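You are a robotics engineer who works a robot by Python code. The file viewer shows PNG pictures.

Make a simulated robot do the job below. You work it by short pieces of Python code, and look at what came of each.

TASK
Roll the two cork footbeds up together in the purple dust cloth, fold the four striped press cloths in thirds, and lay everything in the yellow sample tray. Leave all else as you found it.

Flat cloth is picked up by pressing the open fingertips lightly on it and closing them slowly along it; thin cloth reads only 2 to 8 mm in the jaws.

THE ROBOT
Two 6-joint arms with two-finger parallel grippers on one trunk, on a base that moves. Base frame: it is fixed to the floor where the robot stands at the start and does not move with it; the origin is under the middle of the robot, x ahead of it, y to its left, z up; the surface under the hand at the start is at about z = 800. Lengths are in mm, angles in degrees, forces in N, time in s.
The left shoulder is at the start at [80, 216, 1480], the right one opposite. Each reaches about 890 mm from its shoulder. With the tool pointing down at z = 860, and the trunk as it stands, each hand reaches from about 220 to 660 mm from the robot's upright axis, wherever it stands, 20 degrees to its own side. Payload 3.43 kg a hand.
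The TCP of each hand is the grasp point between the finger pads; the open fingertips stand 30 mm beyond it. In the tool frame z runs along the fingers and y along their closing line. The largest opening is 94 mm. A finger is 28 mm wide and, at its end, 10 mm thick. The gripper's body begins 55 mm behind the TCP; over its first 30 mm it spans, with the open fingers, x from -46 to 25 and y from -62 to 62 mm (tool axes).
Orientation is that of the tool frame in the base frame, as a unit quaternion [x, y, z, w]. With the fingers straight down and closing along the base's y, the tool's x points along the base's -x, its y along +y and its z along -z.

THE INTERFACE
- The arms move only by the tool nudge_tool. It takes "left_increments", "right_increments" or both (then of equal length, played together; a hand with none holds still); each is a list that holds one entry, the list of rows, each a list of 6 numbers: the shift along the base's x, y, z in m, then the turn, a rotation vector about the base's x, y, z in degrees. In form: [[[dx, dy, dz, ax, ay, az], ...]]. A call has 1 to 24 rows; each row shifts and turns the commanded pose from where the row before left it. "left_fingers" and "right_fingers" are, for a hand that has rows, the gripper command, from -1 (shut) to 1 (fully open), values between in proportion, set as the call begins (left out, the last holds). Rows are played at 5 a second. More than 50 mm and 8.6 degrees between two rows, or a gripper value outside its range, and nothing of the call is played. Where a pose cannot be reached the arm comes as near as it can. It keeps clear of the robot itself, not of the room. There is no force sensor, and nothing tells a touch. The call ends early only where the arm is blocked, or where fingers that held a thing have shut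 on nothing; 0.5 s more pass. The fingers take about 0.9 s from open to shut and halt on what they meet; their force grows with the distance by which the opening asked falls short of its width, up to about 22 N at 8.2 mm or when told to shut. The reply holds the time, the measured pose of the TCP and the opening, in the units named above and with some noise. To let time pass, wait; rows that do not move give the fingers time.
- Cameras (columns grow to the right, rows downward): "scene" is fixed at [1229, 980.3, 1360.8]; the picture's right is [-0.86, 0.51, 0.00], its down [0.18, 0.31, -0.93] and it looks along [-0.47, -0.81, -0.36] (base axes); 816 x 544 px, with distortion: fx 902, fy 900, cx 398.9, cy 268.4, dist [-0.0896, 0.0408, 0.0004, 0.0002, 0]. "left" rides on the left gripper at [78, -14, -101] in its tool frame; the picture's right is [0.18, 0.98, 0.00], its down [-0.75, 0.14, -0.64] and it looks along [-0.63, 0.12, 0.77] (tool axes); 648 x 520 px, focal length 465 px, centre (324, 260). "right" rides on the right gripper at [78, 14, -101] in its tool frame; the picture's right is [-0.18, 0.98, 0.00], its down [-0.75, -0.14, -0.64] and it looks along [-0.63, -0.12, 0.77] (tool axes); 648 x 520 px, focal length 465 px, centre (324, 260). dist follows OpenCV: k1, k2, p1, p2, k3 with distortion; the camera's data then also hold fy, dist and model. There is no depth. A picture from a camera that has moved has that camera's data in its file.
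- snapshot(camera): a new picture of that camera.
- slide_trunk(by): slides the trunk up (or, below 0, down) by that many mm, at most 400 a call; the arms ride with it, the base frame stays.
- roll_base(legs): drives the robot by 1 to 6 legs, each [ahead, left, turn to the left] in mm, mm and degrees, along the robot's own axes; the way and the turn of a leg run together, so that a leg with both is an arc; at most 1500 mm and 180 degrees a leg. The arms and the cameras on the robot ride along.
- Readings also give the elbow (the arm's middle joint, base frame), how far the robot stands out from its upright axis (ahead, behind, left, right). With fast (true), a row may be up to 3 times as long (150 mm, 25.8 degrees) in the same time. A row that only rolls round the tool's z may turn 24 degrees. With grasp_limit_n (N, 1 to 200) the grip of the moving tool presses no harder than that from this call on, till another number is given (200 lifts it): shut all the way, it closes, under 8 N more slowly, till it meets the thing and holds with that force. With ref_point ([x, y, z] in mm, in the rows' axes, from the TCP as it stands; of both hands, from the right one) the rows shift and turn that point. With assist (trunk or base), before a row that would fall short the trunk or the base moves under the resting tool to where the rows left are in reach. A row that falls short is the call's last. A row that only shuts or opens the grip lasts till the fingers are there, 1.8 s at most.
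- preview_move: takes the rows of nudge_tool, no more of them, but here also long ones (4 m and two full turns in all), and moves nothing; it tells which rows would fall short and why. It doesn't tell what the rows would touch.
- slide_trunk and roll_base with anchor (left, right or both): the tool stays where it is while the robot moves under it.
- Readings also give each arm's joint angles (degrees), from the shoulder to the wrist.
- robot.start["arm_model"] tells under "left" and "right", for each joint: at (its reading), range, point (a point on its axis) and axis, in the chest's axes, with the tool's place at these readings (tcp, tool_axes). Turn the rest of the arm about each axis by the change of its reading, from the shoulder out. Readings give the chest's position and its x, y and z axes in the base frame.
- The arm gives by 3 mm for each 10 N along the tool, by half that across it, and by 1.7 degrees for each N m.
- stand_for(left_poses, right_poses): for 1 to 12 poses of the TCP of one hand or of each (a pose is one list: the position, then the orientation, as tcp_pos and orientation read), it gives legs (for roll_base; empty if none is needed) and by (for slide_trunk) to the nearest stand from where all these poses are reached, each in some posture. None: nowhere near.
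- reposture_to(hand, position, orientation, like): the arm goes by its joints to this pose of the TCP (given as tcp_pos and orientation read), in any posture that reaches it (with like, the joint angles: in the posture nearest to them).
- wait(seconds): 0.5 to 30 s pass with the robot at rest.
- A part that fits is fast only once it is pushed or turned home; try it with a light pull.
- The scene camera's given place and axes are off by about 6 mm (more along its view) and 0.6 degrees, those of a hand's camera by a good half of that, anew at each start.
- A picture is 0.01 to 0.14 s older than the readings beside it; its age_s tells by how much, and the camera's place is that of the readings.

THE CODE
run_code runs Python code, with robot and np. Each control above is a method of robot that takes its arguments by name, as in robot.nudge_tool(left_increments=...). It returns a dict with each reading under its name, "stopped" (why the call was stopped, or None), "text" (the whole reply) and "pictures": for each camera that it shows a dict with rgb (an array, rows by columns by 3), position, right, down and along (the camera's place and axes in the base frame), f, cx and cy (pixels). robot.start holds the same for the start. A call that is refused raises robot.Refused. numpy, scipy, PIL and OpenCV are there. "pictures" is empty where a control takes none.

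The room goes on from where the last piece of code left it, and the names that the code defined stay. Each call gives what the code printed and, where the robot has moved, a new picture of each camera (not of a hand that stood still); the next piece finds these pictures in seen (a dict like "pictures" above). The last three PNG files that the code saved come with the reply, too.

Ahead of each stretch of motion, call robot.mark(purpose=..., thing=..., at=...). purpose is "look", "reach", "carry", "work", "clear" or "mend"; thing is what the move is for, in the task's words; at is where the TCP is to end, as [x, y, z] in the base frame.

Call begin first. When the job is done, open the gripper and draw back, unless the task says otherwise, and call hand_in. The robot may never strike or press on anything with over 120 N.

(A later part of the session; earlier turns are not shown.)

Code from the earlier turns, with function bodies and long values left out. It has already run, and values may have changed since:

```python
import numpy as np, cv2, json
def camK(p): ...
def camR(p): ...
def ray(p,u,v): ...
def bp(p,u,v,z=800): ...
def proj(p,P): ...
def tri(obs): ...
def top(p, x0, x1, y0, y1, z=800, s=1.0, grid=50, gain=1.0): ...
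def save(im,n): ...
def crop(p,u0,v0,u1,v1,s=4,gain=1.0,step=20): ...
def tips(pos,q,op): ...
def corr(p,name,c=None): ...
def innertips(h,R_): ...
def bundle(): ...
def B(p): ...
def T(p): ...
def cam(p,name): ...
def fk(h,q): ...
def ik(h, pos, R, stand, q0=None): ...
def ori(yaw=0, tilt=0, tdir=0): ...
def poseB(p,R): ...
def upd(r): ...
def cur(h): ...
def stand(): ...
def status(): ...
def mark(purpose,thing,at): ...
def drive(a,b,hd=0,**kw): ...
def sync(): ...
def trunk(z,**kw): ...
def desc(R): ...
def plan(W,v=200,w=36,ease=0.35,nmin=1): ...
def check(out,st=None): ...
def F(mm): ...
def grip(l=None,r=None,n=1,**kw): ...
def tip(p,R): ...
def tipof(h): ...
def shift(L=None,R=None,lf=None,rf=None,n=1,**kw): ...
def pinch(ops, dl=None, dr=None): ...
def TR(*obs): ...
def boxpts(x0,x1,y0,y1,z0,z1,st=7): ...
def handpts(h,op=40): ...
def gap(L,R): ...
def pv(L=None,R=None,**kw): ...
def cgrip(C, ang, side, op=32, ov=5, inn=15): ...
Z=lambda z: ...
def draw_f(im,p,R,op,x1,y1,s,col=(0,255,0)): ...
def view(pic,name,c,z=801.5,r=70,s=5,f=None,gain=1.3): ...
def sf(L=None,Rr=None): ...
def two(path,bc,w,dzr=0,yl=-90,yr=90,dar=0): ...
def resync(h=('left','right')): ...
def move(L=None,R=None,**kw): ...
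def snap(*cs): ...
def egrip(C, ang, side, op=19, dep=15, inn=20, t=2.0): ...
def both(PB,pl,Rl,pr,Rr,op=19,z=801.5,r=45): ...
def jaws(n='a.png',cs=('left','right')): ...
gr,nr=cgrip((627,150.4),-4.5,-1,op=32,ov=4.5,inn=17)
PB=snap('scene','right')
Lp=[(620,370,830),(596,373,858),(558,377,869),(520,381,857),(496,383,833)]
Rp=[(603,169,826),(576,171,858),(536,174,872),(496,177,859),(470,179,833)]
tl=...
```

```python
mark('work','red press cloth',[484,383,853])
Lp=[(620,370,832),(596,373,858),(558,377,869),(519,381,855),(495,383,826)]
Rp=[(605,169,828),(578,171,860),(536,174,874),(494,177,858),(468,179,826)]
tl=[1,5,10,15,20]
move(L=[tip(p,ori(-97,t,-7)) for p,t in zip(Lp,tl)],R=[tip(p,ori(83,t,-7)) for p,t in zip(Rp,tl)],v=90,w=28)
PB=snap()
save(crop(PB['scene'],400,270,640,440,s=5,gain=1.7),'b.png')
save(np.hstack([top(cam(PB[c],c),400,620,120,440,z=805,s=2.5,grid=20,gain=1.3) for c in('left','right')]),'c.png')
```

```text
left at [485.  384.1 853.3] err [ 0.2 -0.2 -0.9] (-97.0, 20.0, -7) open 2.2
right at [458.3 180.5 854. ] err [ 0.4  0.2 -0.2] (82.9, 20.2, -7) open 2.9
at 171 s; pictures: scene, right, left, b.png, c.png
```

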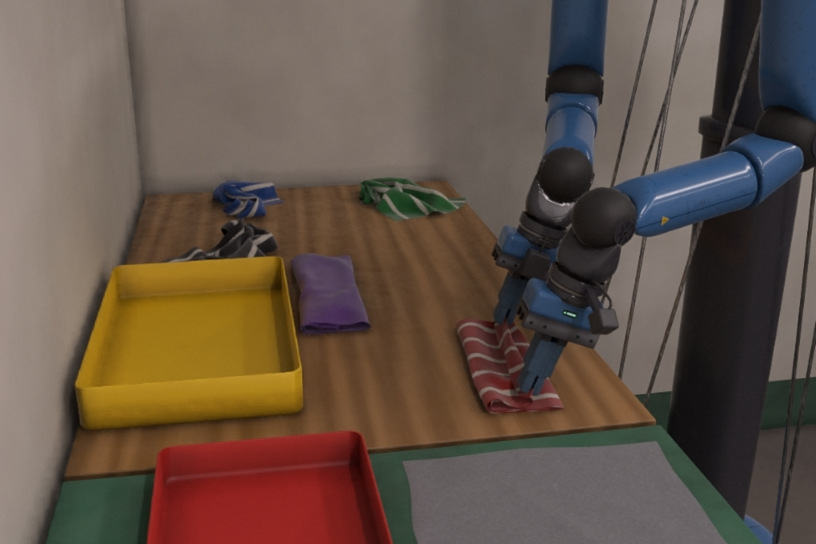

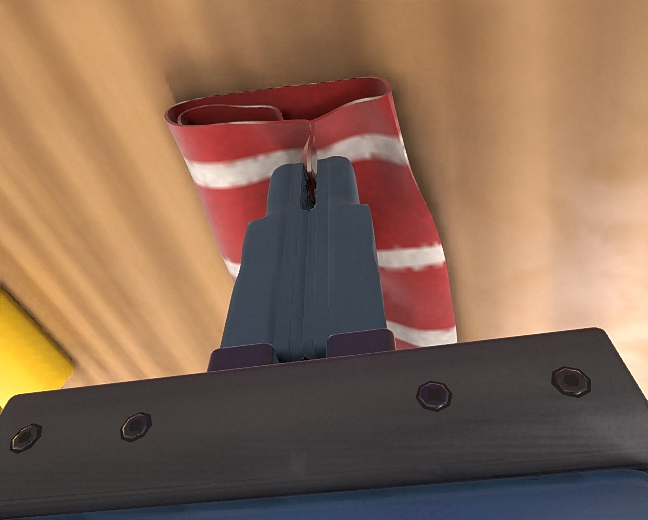

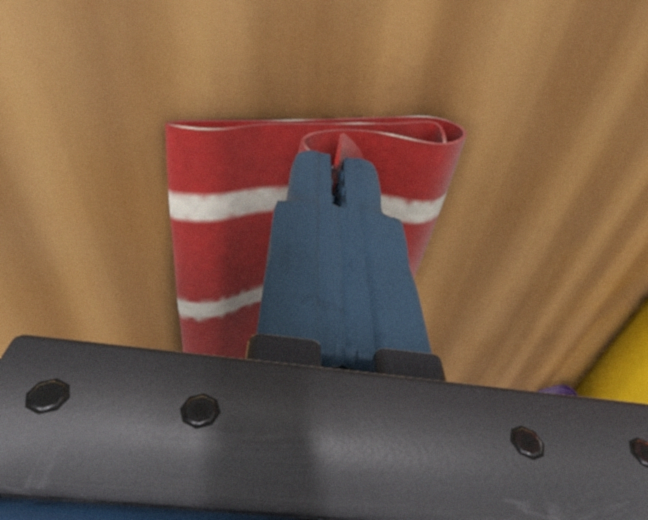

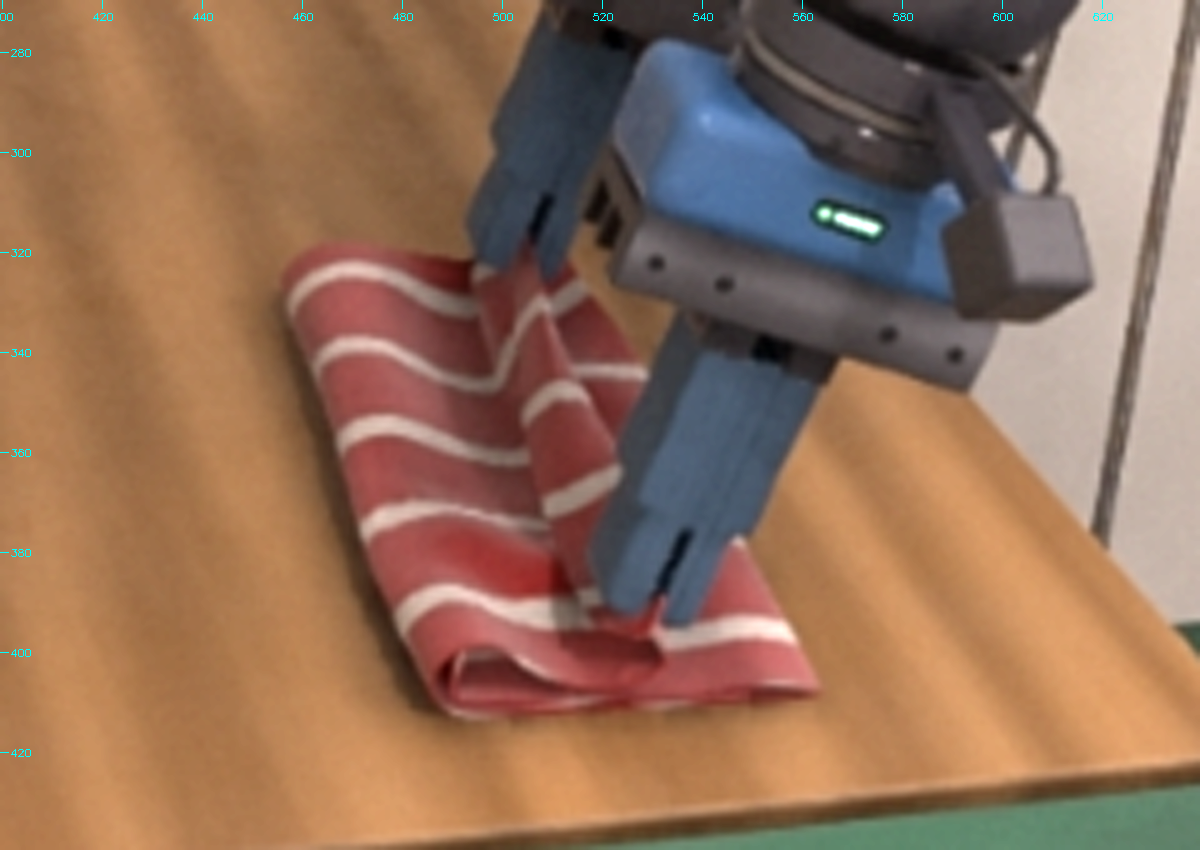

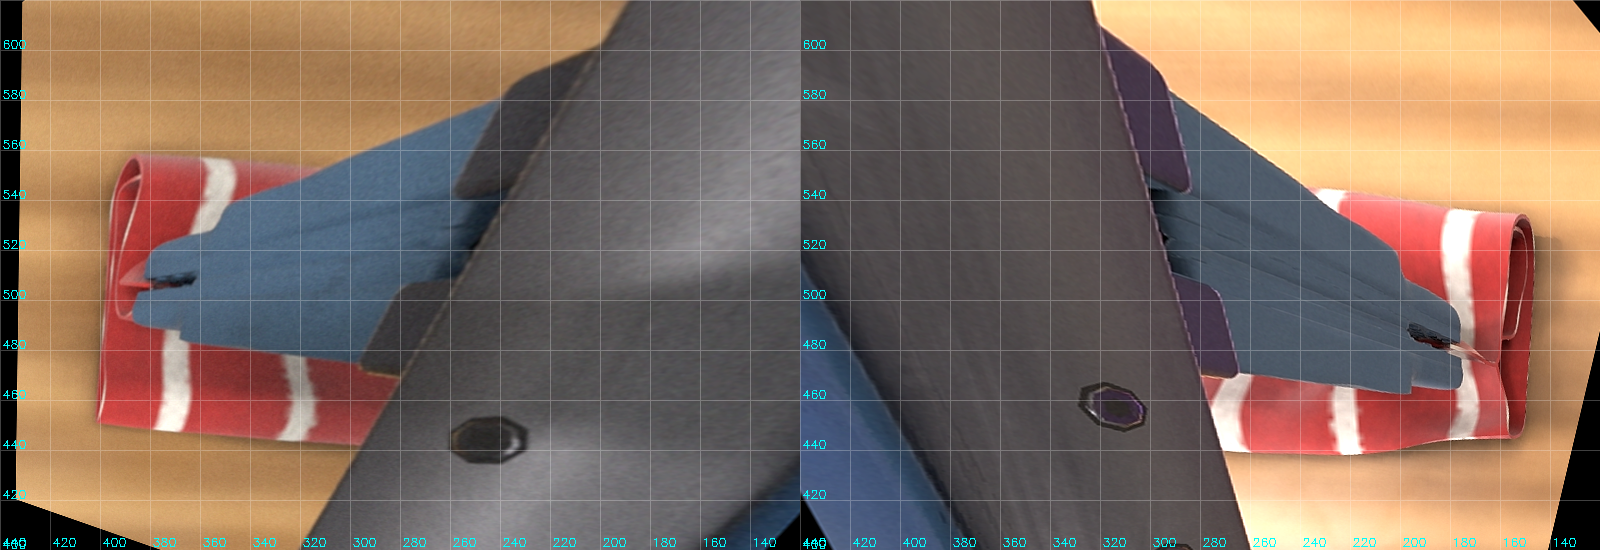

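```python
save(crop(PB['right'],150,60,430,200,s=6,gain=1.2),'a.png')
save(crop(PB['left'],150,90,480,200,s=5,gain=1.7),'b.png')
```

```text
at 171 s; pictures: a.png, b.png
```

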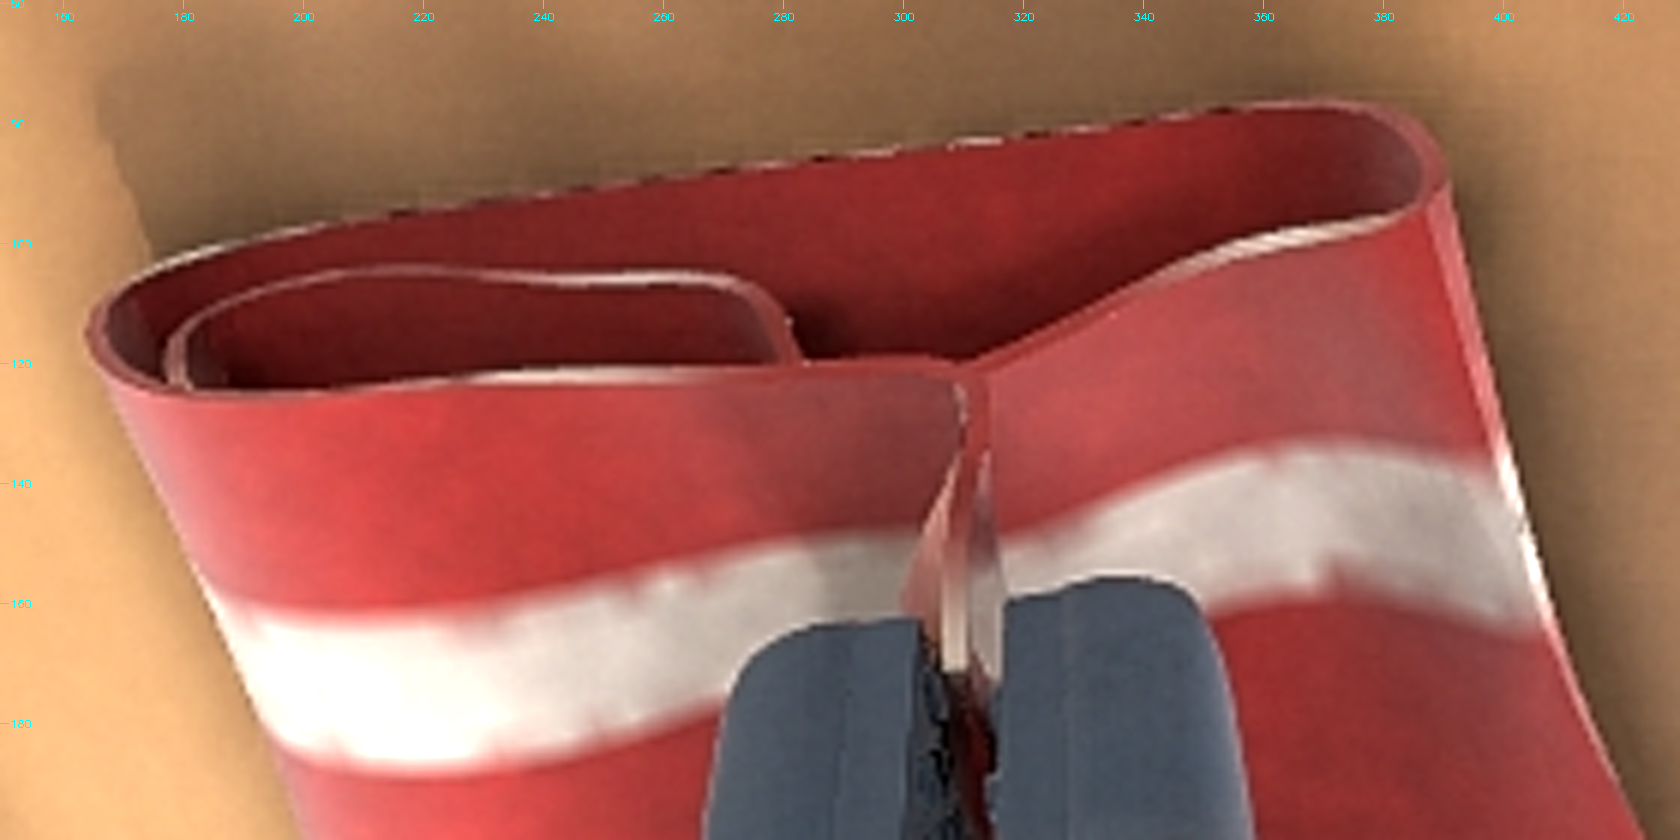

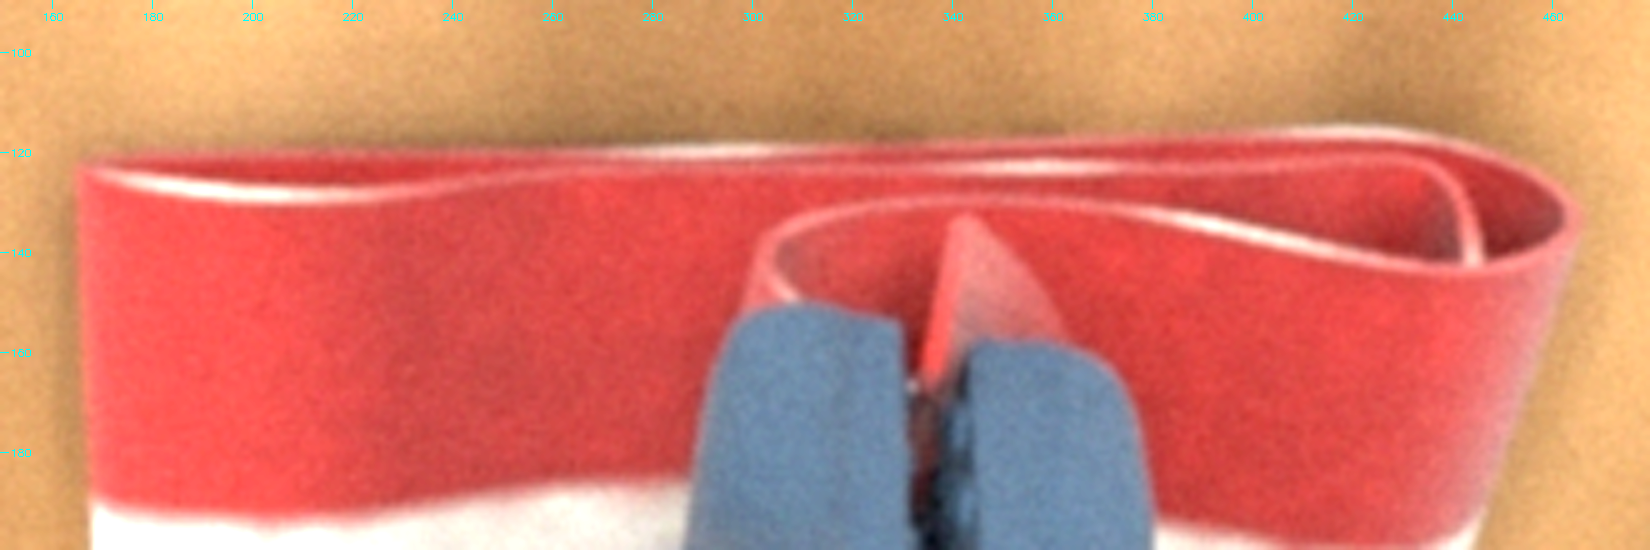

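```python
move(L=[tip([482,384,826],ori(-97,20,-7))],R=[tip([464,179,826],ori(83,20,-7))],v=50)
mark('clear','red press cloth',[500,375,920])
grip(l=F(46),r=F(46))
PB=snap('left','right')
save(np.vstack([crop(PB['left'],120,60,520,260,s=3,gain=1.7),crop(PB['right'],120,60,520,260,s=3,gain=1.2)]),'a.png')
```

```text
left at [472.  385.3 853.5] err [ 0.2  0.  -0.7] (-97.0, 20.1, -7) open 2.2
right at [454.2 180.8 854.4] err [0.4 0.6 0.2] (82.9, 20.2, -7) open 2.9
open 45.7 46.1
at 173 s; pictures: scene, right, left, a.png
```

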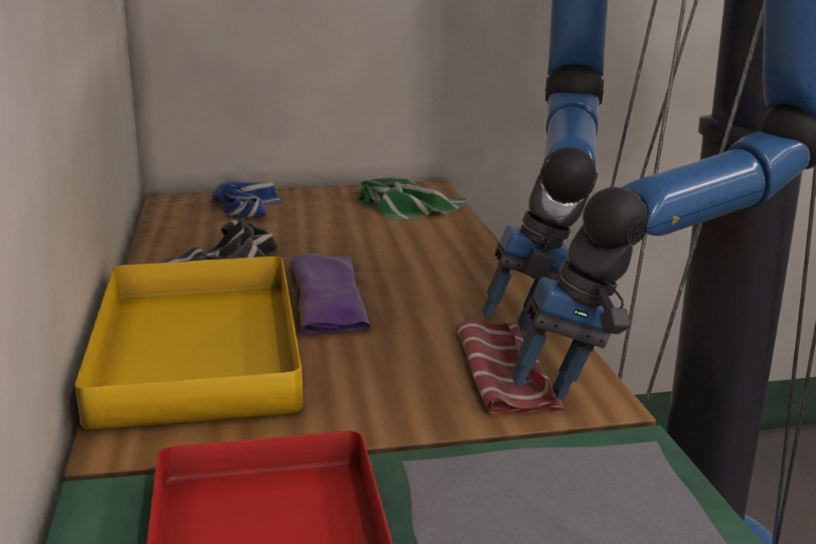

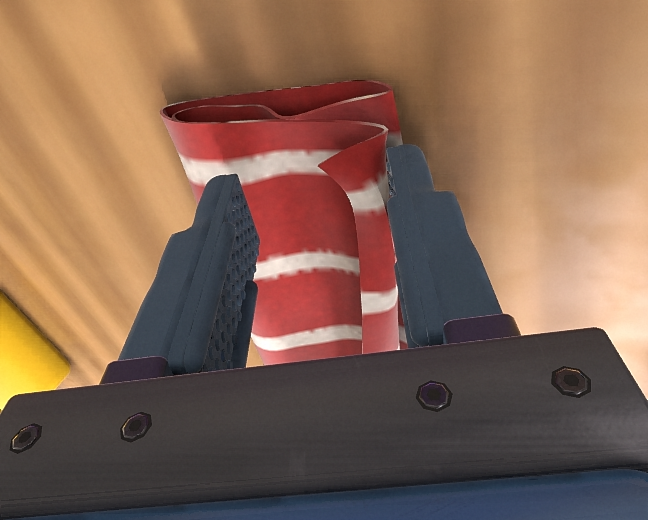

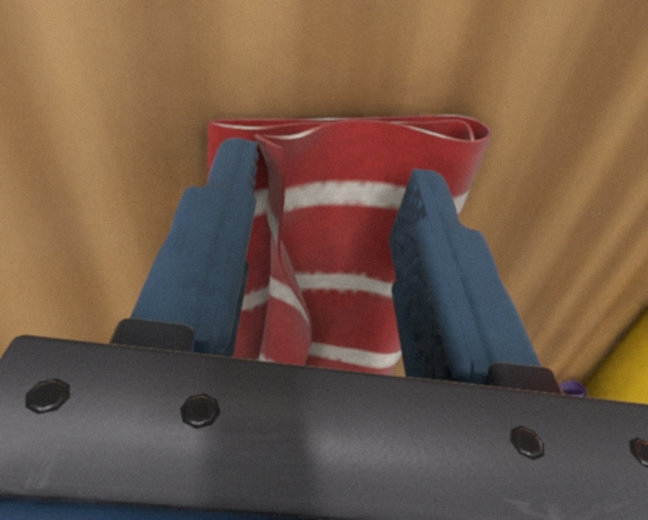

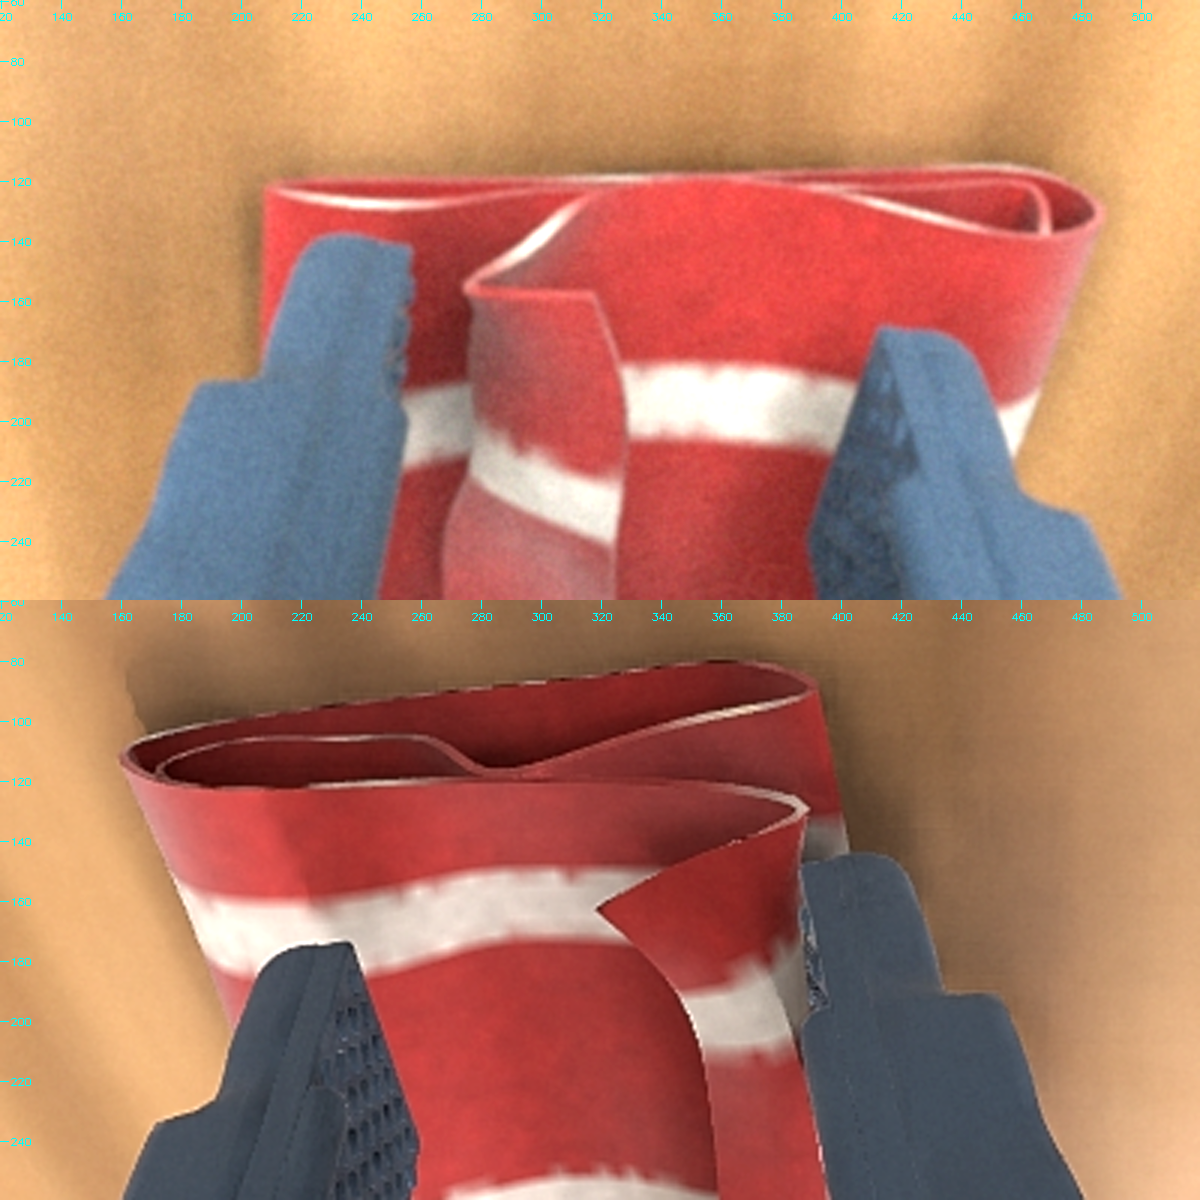

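```python
PB=snap('left','right')
save(np.vstack([crop(PB['left'],120,60,520,360,s=2,gain=1.7),crop(PB['right'],120,60,520,360,s=2,gain=1.2)]),'a.png')
```

```text
at 174 s; pictures: a.png
```

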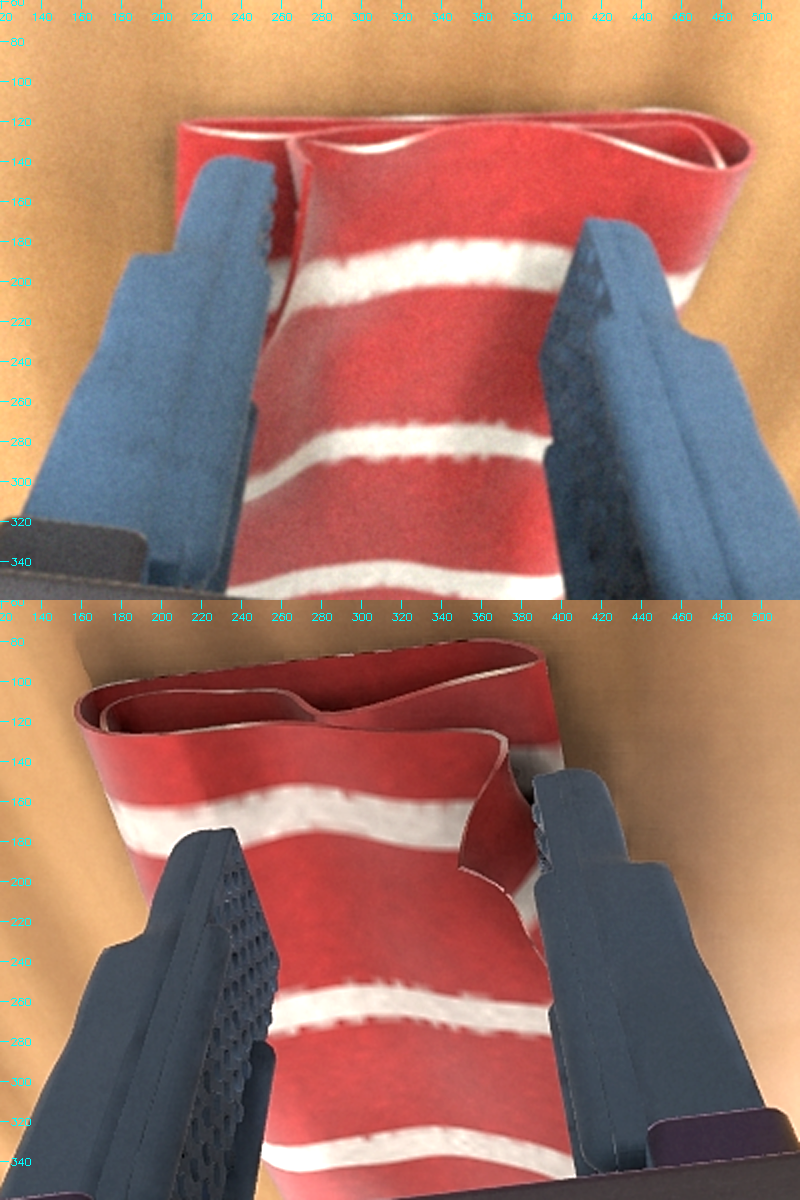

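```python
move(L=[tip([474,385,850],ori(-97,15,-7)),tip([500,375,920],ori(-85,4,0))],R=[tip([458,179,850],ori(83,15,-7)),tip([500,110,920],ori(80,4,0))],lf=F(60),rf=F(60),v=[70,170],nmin=6)
PB=snap()
save(crop(PB['scene'],400,270,640,440,s=5,gain=1.7),'b.png')
save(np.hstack([top(cam(PB[c],c),400,620,120,440,z=805,s=2.5,grid=20,gain=1.3) for c in('scene','right')]),'c.png')
```

```text
left at [497.7 375.4 950.4] err [-0.2  0.4  0.5] (-84.8, 4.0, 1) open 59.8
right at [498.  110.2 949.9] err [ 0.1  0.2 -0. ] (79.9, 4.2, 3) open 59.8
at 176 s; pictures: scene, right, left, b.png, c.png
```

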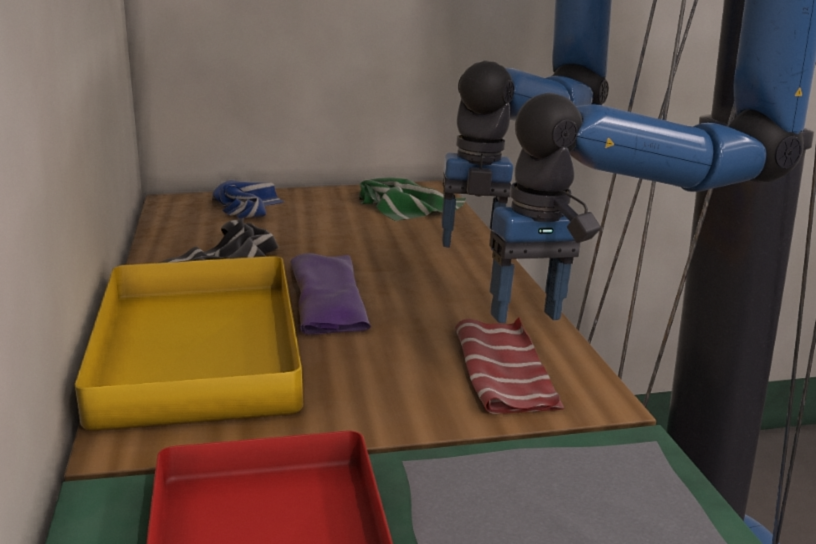

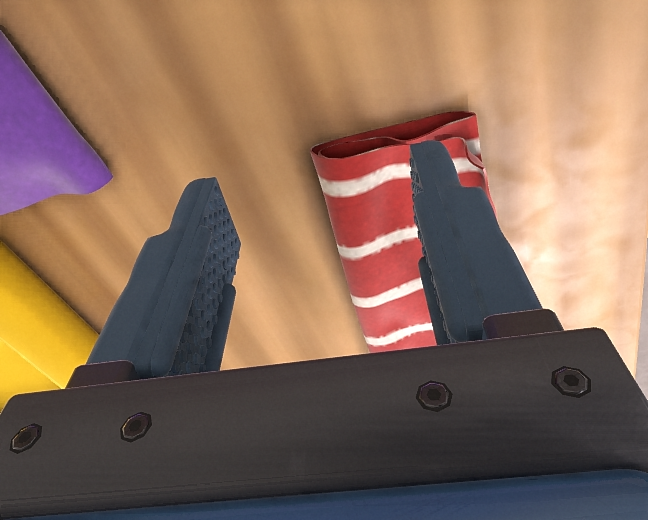

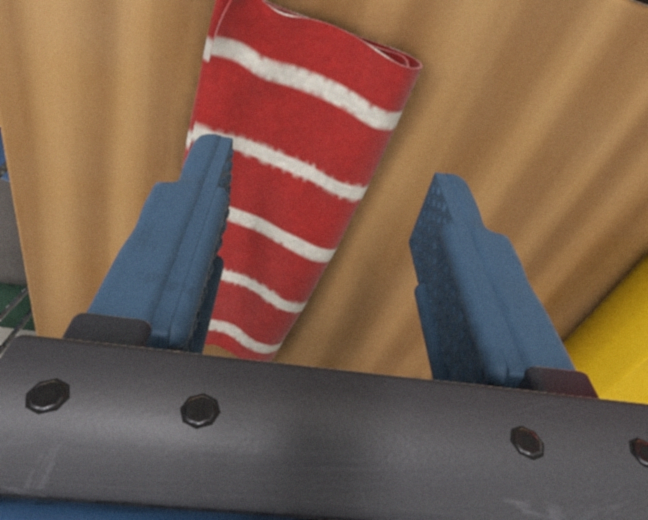

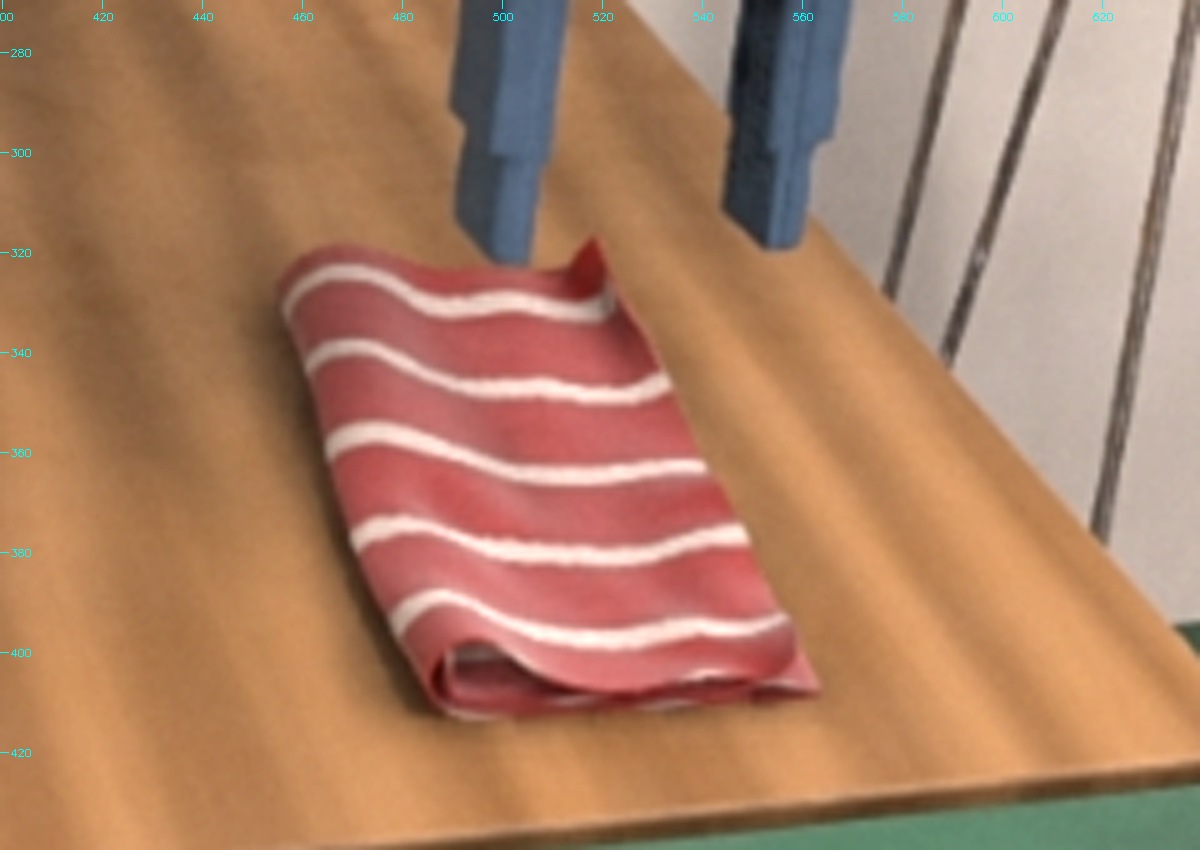

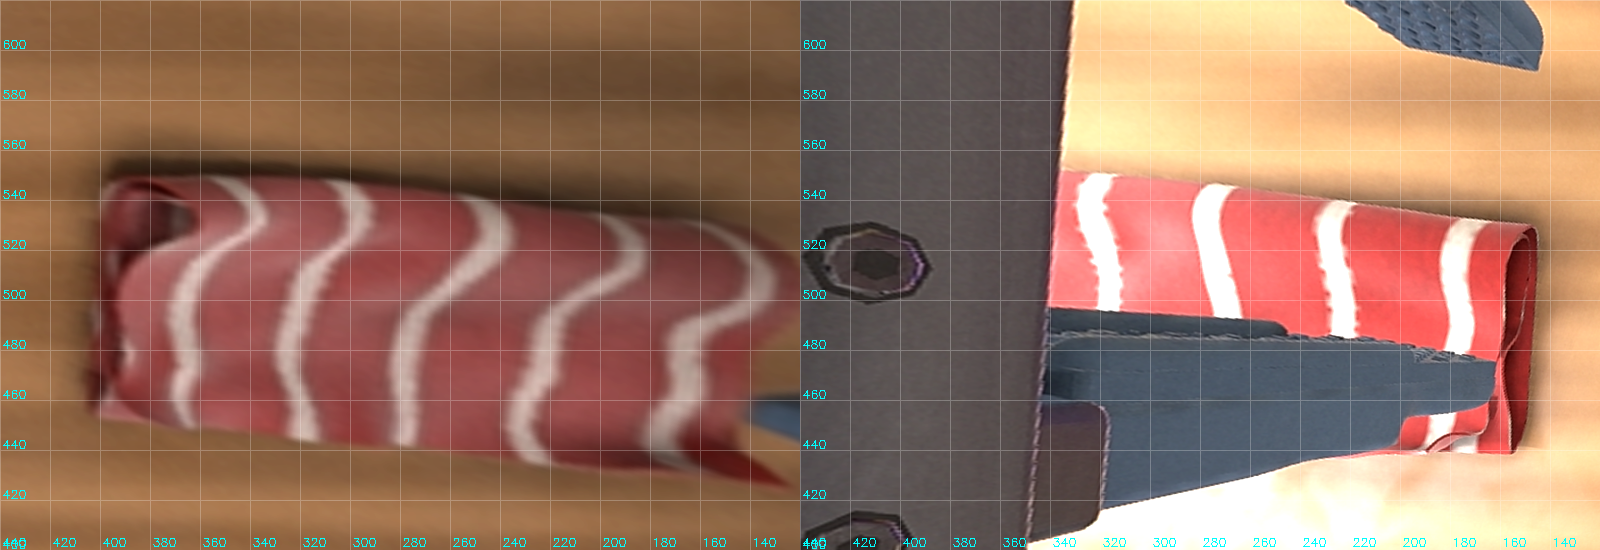

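```python
mark('reach','green press cloth',[500,-400,900])
drive(130,-290,0); status()
W=dict(L=[([490,-345,975],ori(-88))],R=[([470,-560,985],ori(10,8,0))])
pv(**W,w=42)
move(**W,lf=1,rf=1,w=42)
PG=snap()
save(np.hstack([top(cam(PG[c],c),320,640,-700,-360,z=810,s=2.4,grid=20,gain=1.3) for c in('left','right')]),'c.png')
```

```text
left [537.7 -97.3 950.3] (-97.5, 4.0, -12) open 59.8 q [-1.8, -6.7, 0.0, 111.3, 0.7, -100.6, -95.3]
right [ 479.9 -355.6  949.6] (67.2, 4.3, -10) open 59.8 q [-32.8, -8.3, 0.0, 112.7, -3.1, -101.3, -35.3]
stand [ 132.1 -299.5   -0.1 1474.9] clock 179.0
rows 9 gaps [153, 149, 139, 126, 116, 108, 102, 98, 96, 95] 95
min b {'left': -396, 'right': -625}
every row is in reach
left at [ 489.8 -344.3  974.3] err [-0.2  0.7 -0.7] (-88.0, 0.1, 56) open 93.6
right at [ 469.7 -559.6  984.9] err [-0.3  0.4 -0.1] (10.1, 7.8, 0) open 94.0
at 181 s; pictures: scene, right, left, c.png
```

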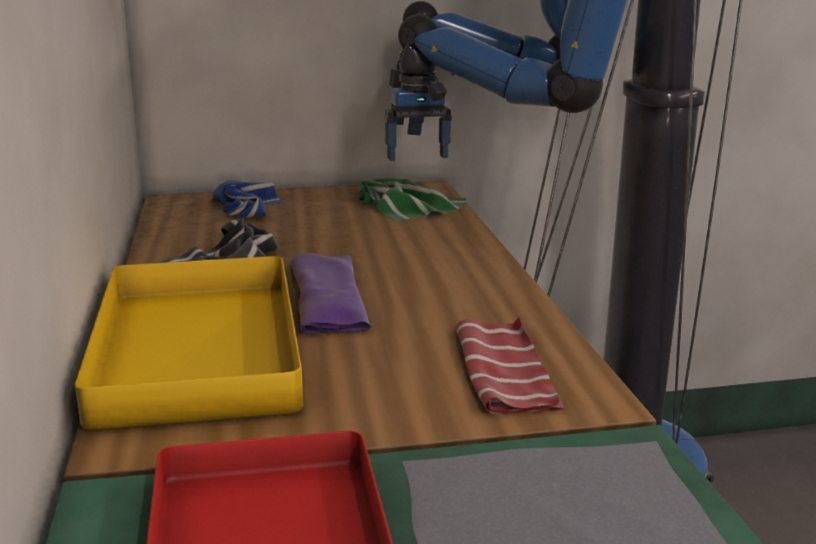

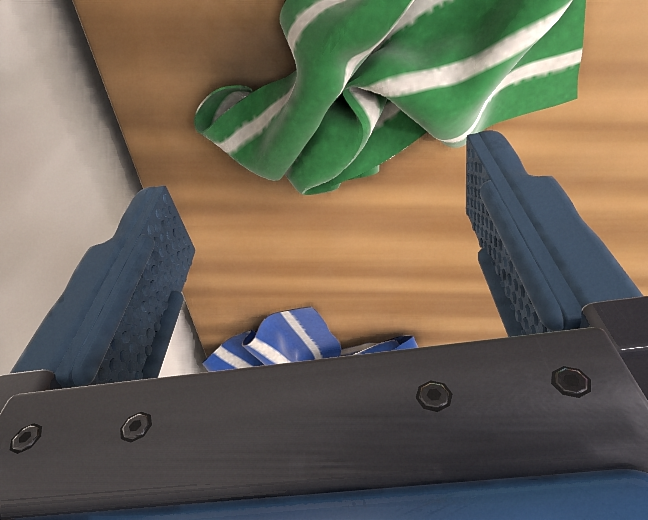

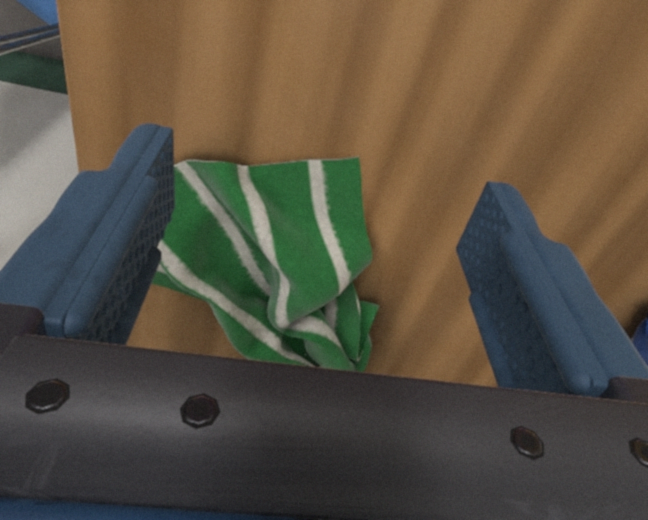

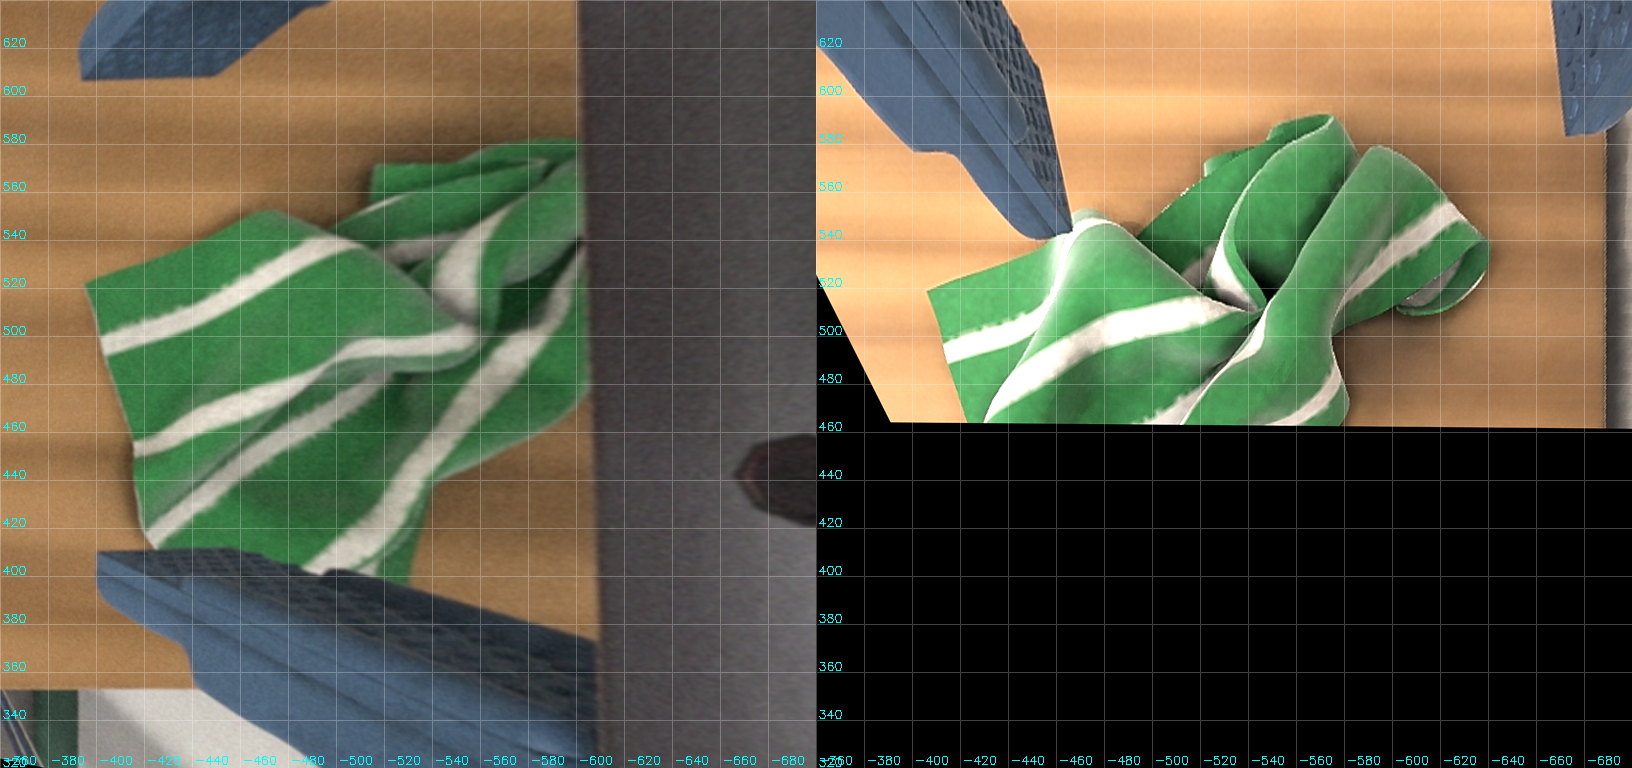

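```python
G1=TR((PG,'left',359,157.5),(PG,'right',577.5,97))
gl,nl=cgrip(G1,103,-1,op=32,ov=5,inn=17); print(gl)
W=dict(L=[(gl+[5,30,930],ori(-140)),(gl+Z(880),ori(-167))],R=[([410,-565,960],ori(60)),([372,-560,930],ori(90))])
pv(**W,w=42)
move(**W,lf=F(32),rf=F(60),w=42)
PG2=snap()
save(np.hstack([view(PG2,'left',gl,f=(gl,ori(-167),32)),view(PG2,'right',(380,-490),z=803,r=80,s=4.375,gain=1.1)]),'a.png')
save(crop(PG2['scene'],350,160,490,240,s=9,gain=1.9,step=10),'b.png')
```

```text
[ 524.1 -399.9  800. ] [array([-0.5, -0.4]), array([-0.4,  0.7])]
[ 512.28200312 -424.22835734    0.        ]
rows 12 gaps [95, 93, 87, 85, 87, 93, 100, 92, 80, 67, 57, 52, 51] 51
min b {'left': -494, 'right': -663}
every row is in reach
left at [ 512.5 -423.6  879.7] err [ 0.2  0.6 -0.3] (-166.9, 0.4, -145) open 31.7
right at [ 372.3 -559.7  929.8] err [ 0.3  0.3 -0.2] (90.0, 0.2, 100) open 59.8
at 184 s; pictures: scene, right, left, a.png, b.png
```

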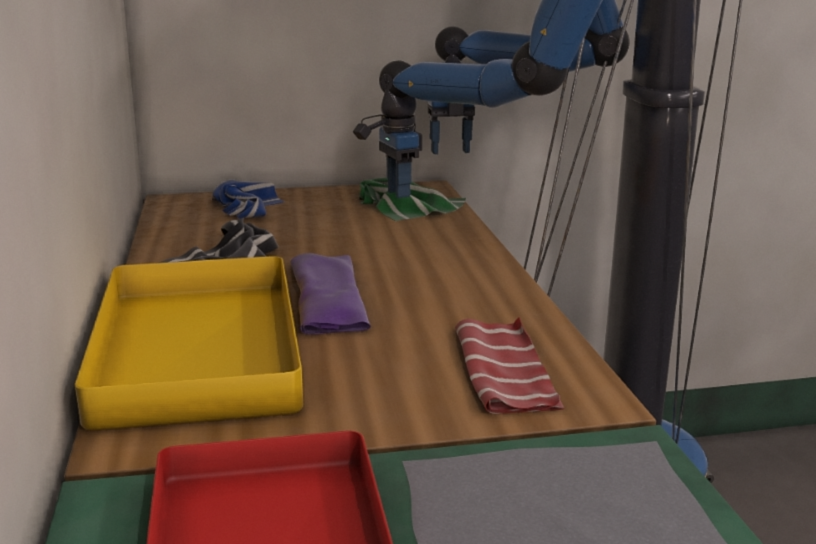

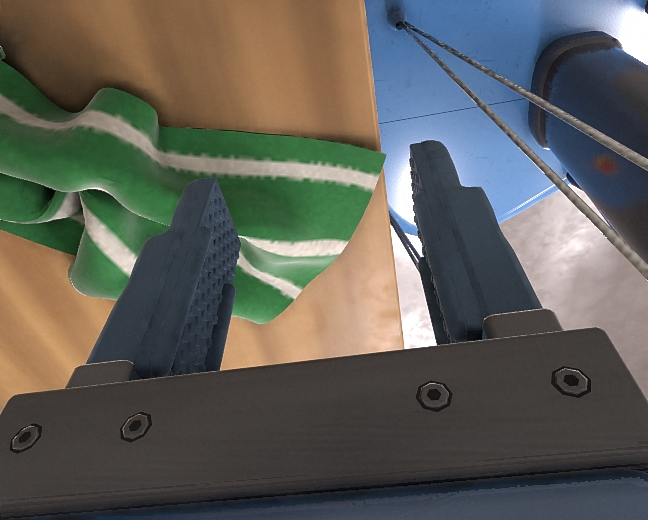

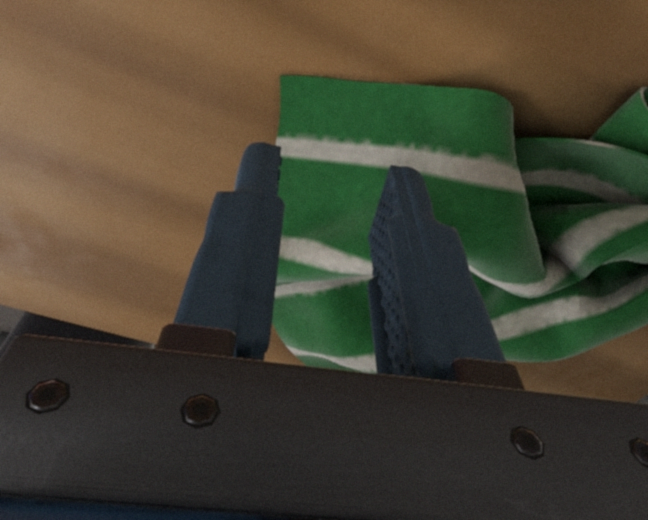

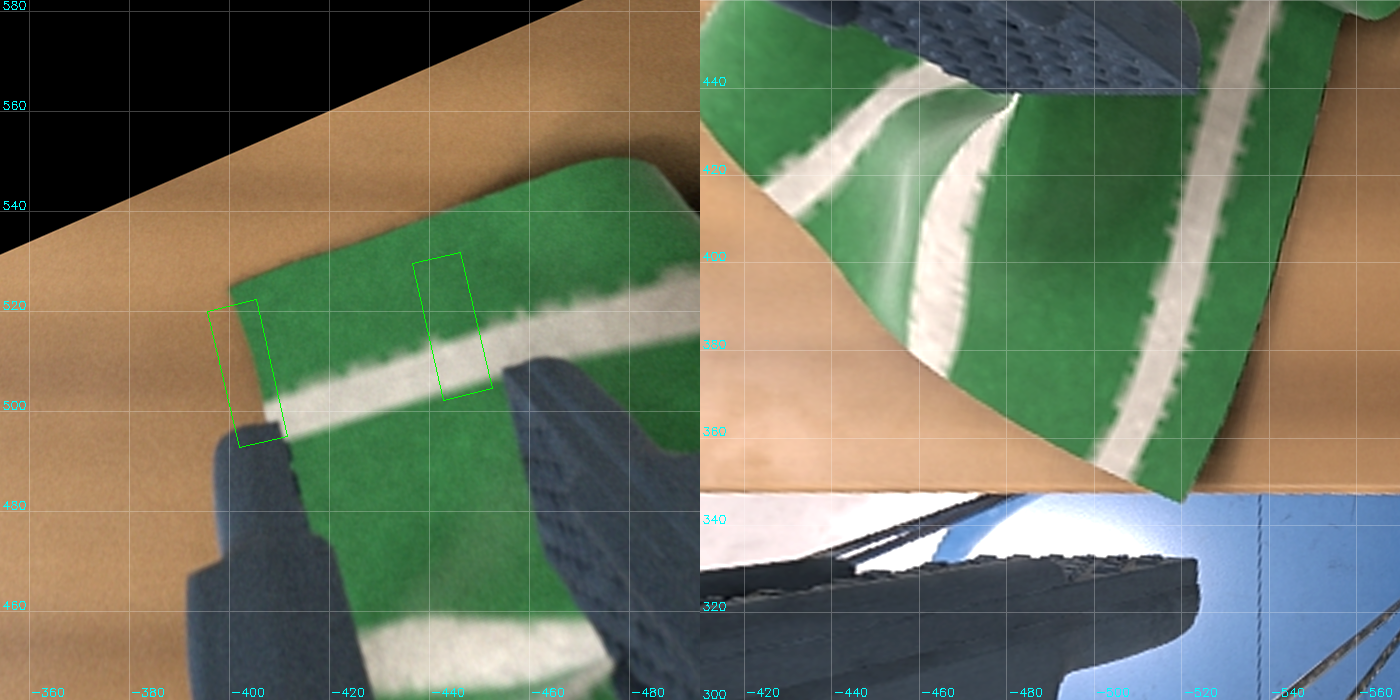

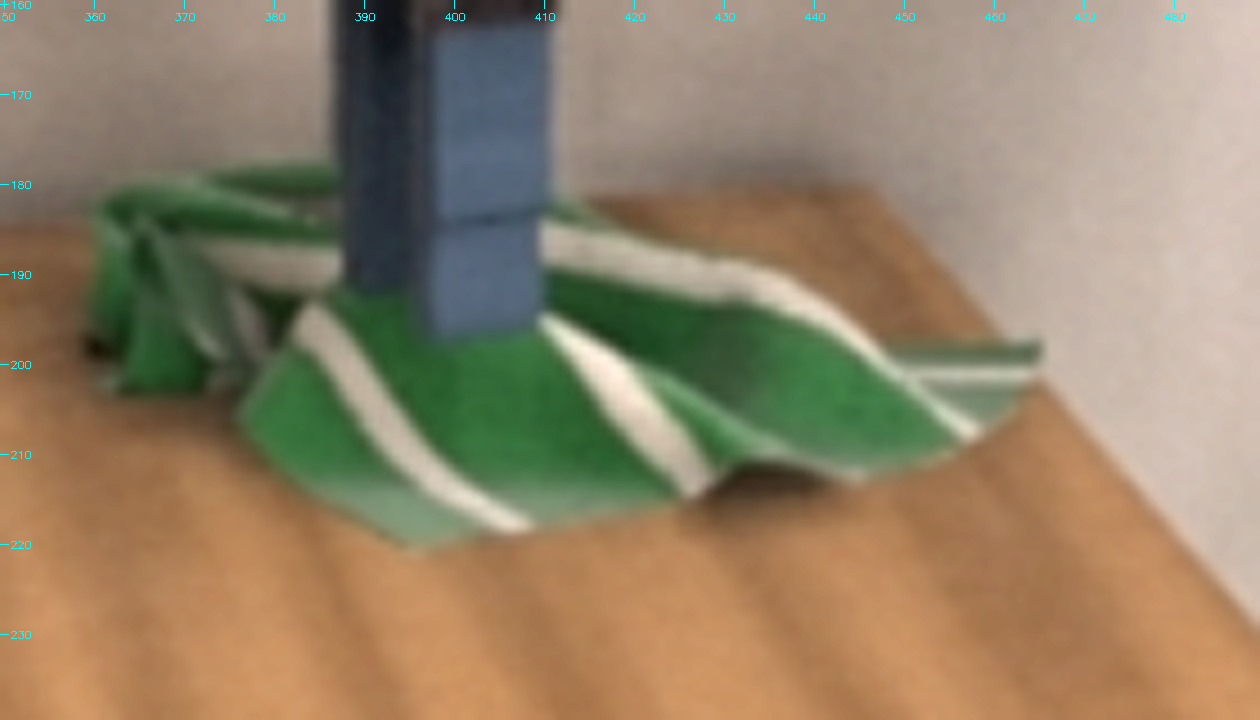

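```python
def pori(h,yaw): return ori(yaw) if h=='left' else ori(yaw,0.3,yaw-90)
gl,nl=cgrip((525,-400),107,-1,op=32,ov=5,inn=17); gr,nr=cgrip((345.5,-521),152,1,op=32,ov=5.5,inn=18)
Rl=pori('left',-163); Rr=pori('right',62); print(gl,gr,gap((gl+Z(830),Rl),(gr+Z(830),Rr)))
mark('reach','green press cloth',gl+Z(830))
move(L=[(gl+Z(868),Rl),(gl+Z(852),Rl)],R=[(gr+[0,-10,885],ori(70)),(gr+Z(852),Rr)],rf=F(32),v=120)
PB=snap('left','right')
save(np.hstack([view(PB,'left',gl,f=(gl,Rl,32),r=50,s=7),view(PB,'right',gr,f=(gr,Rr,32),r=50,s=7,gain=1.1)]),'a.png')
```

```text
[ 514.88262495 -425.05271886    0.        ] [ 372.93386138 -515.20058193    0.        ] 36.86643067028325
left at [ 514.7 -423.9  851.8] err [-0.2  1.1 -0.2] (-162.9, 0.3, -98) open 31.7
right at [ 373.2 -514.5  851.4] err [ 0.3  0.7 -0.6] (62.0, 0.6, -27) open 32.0
at 186 s; pictures: scene, right, left, a.png
```

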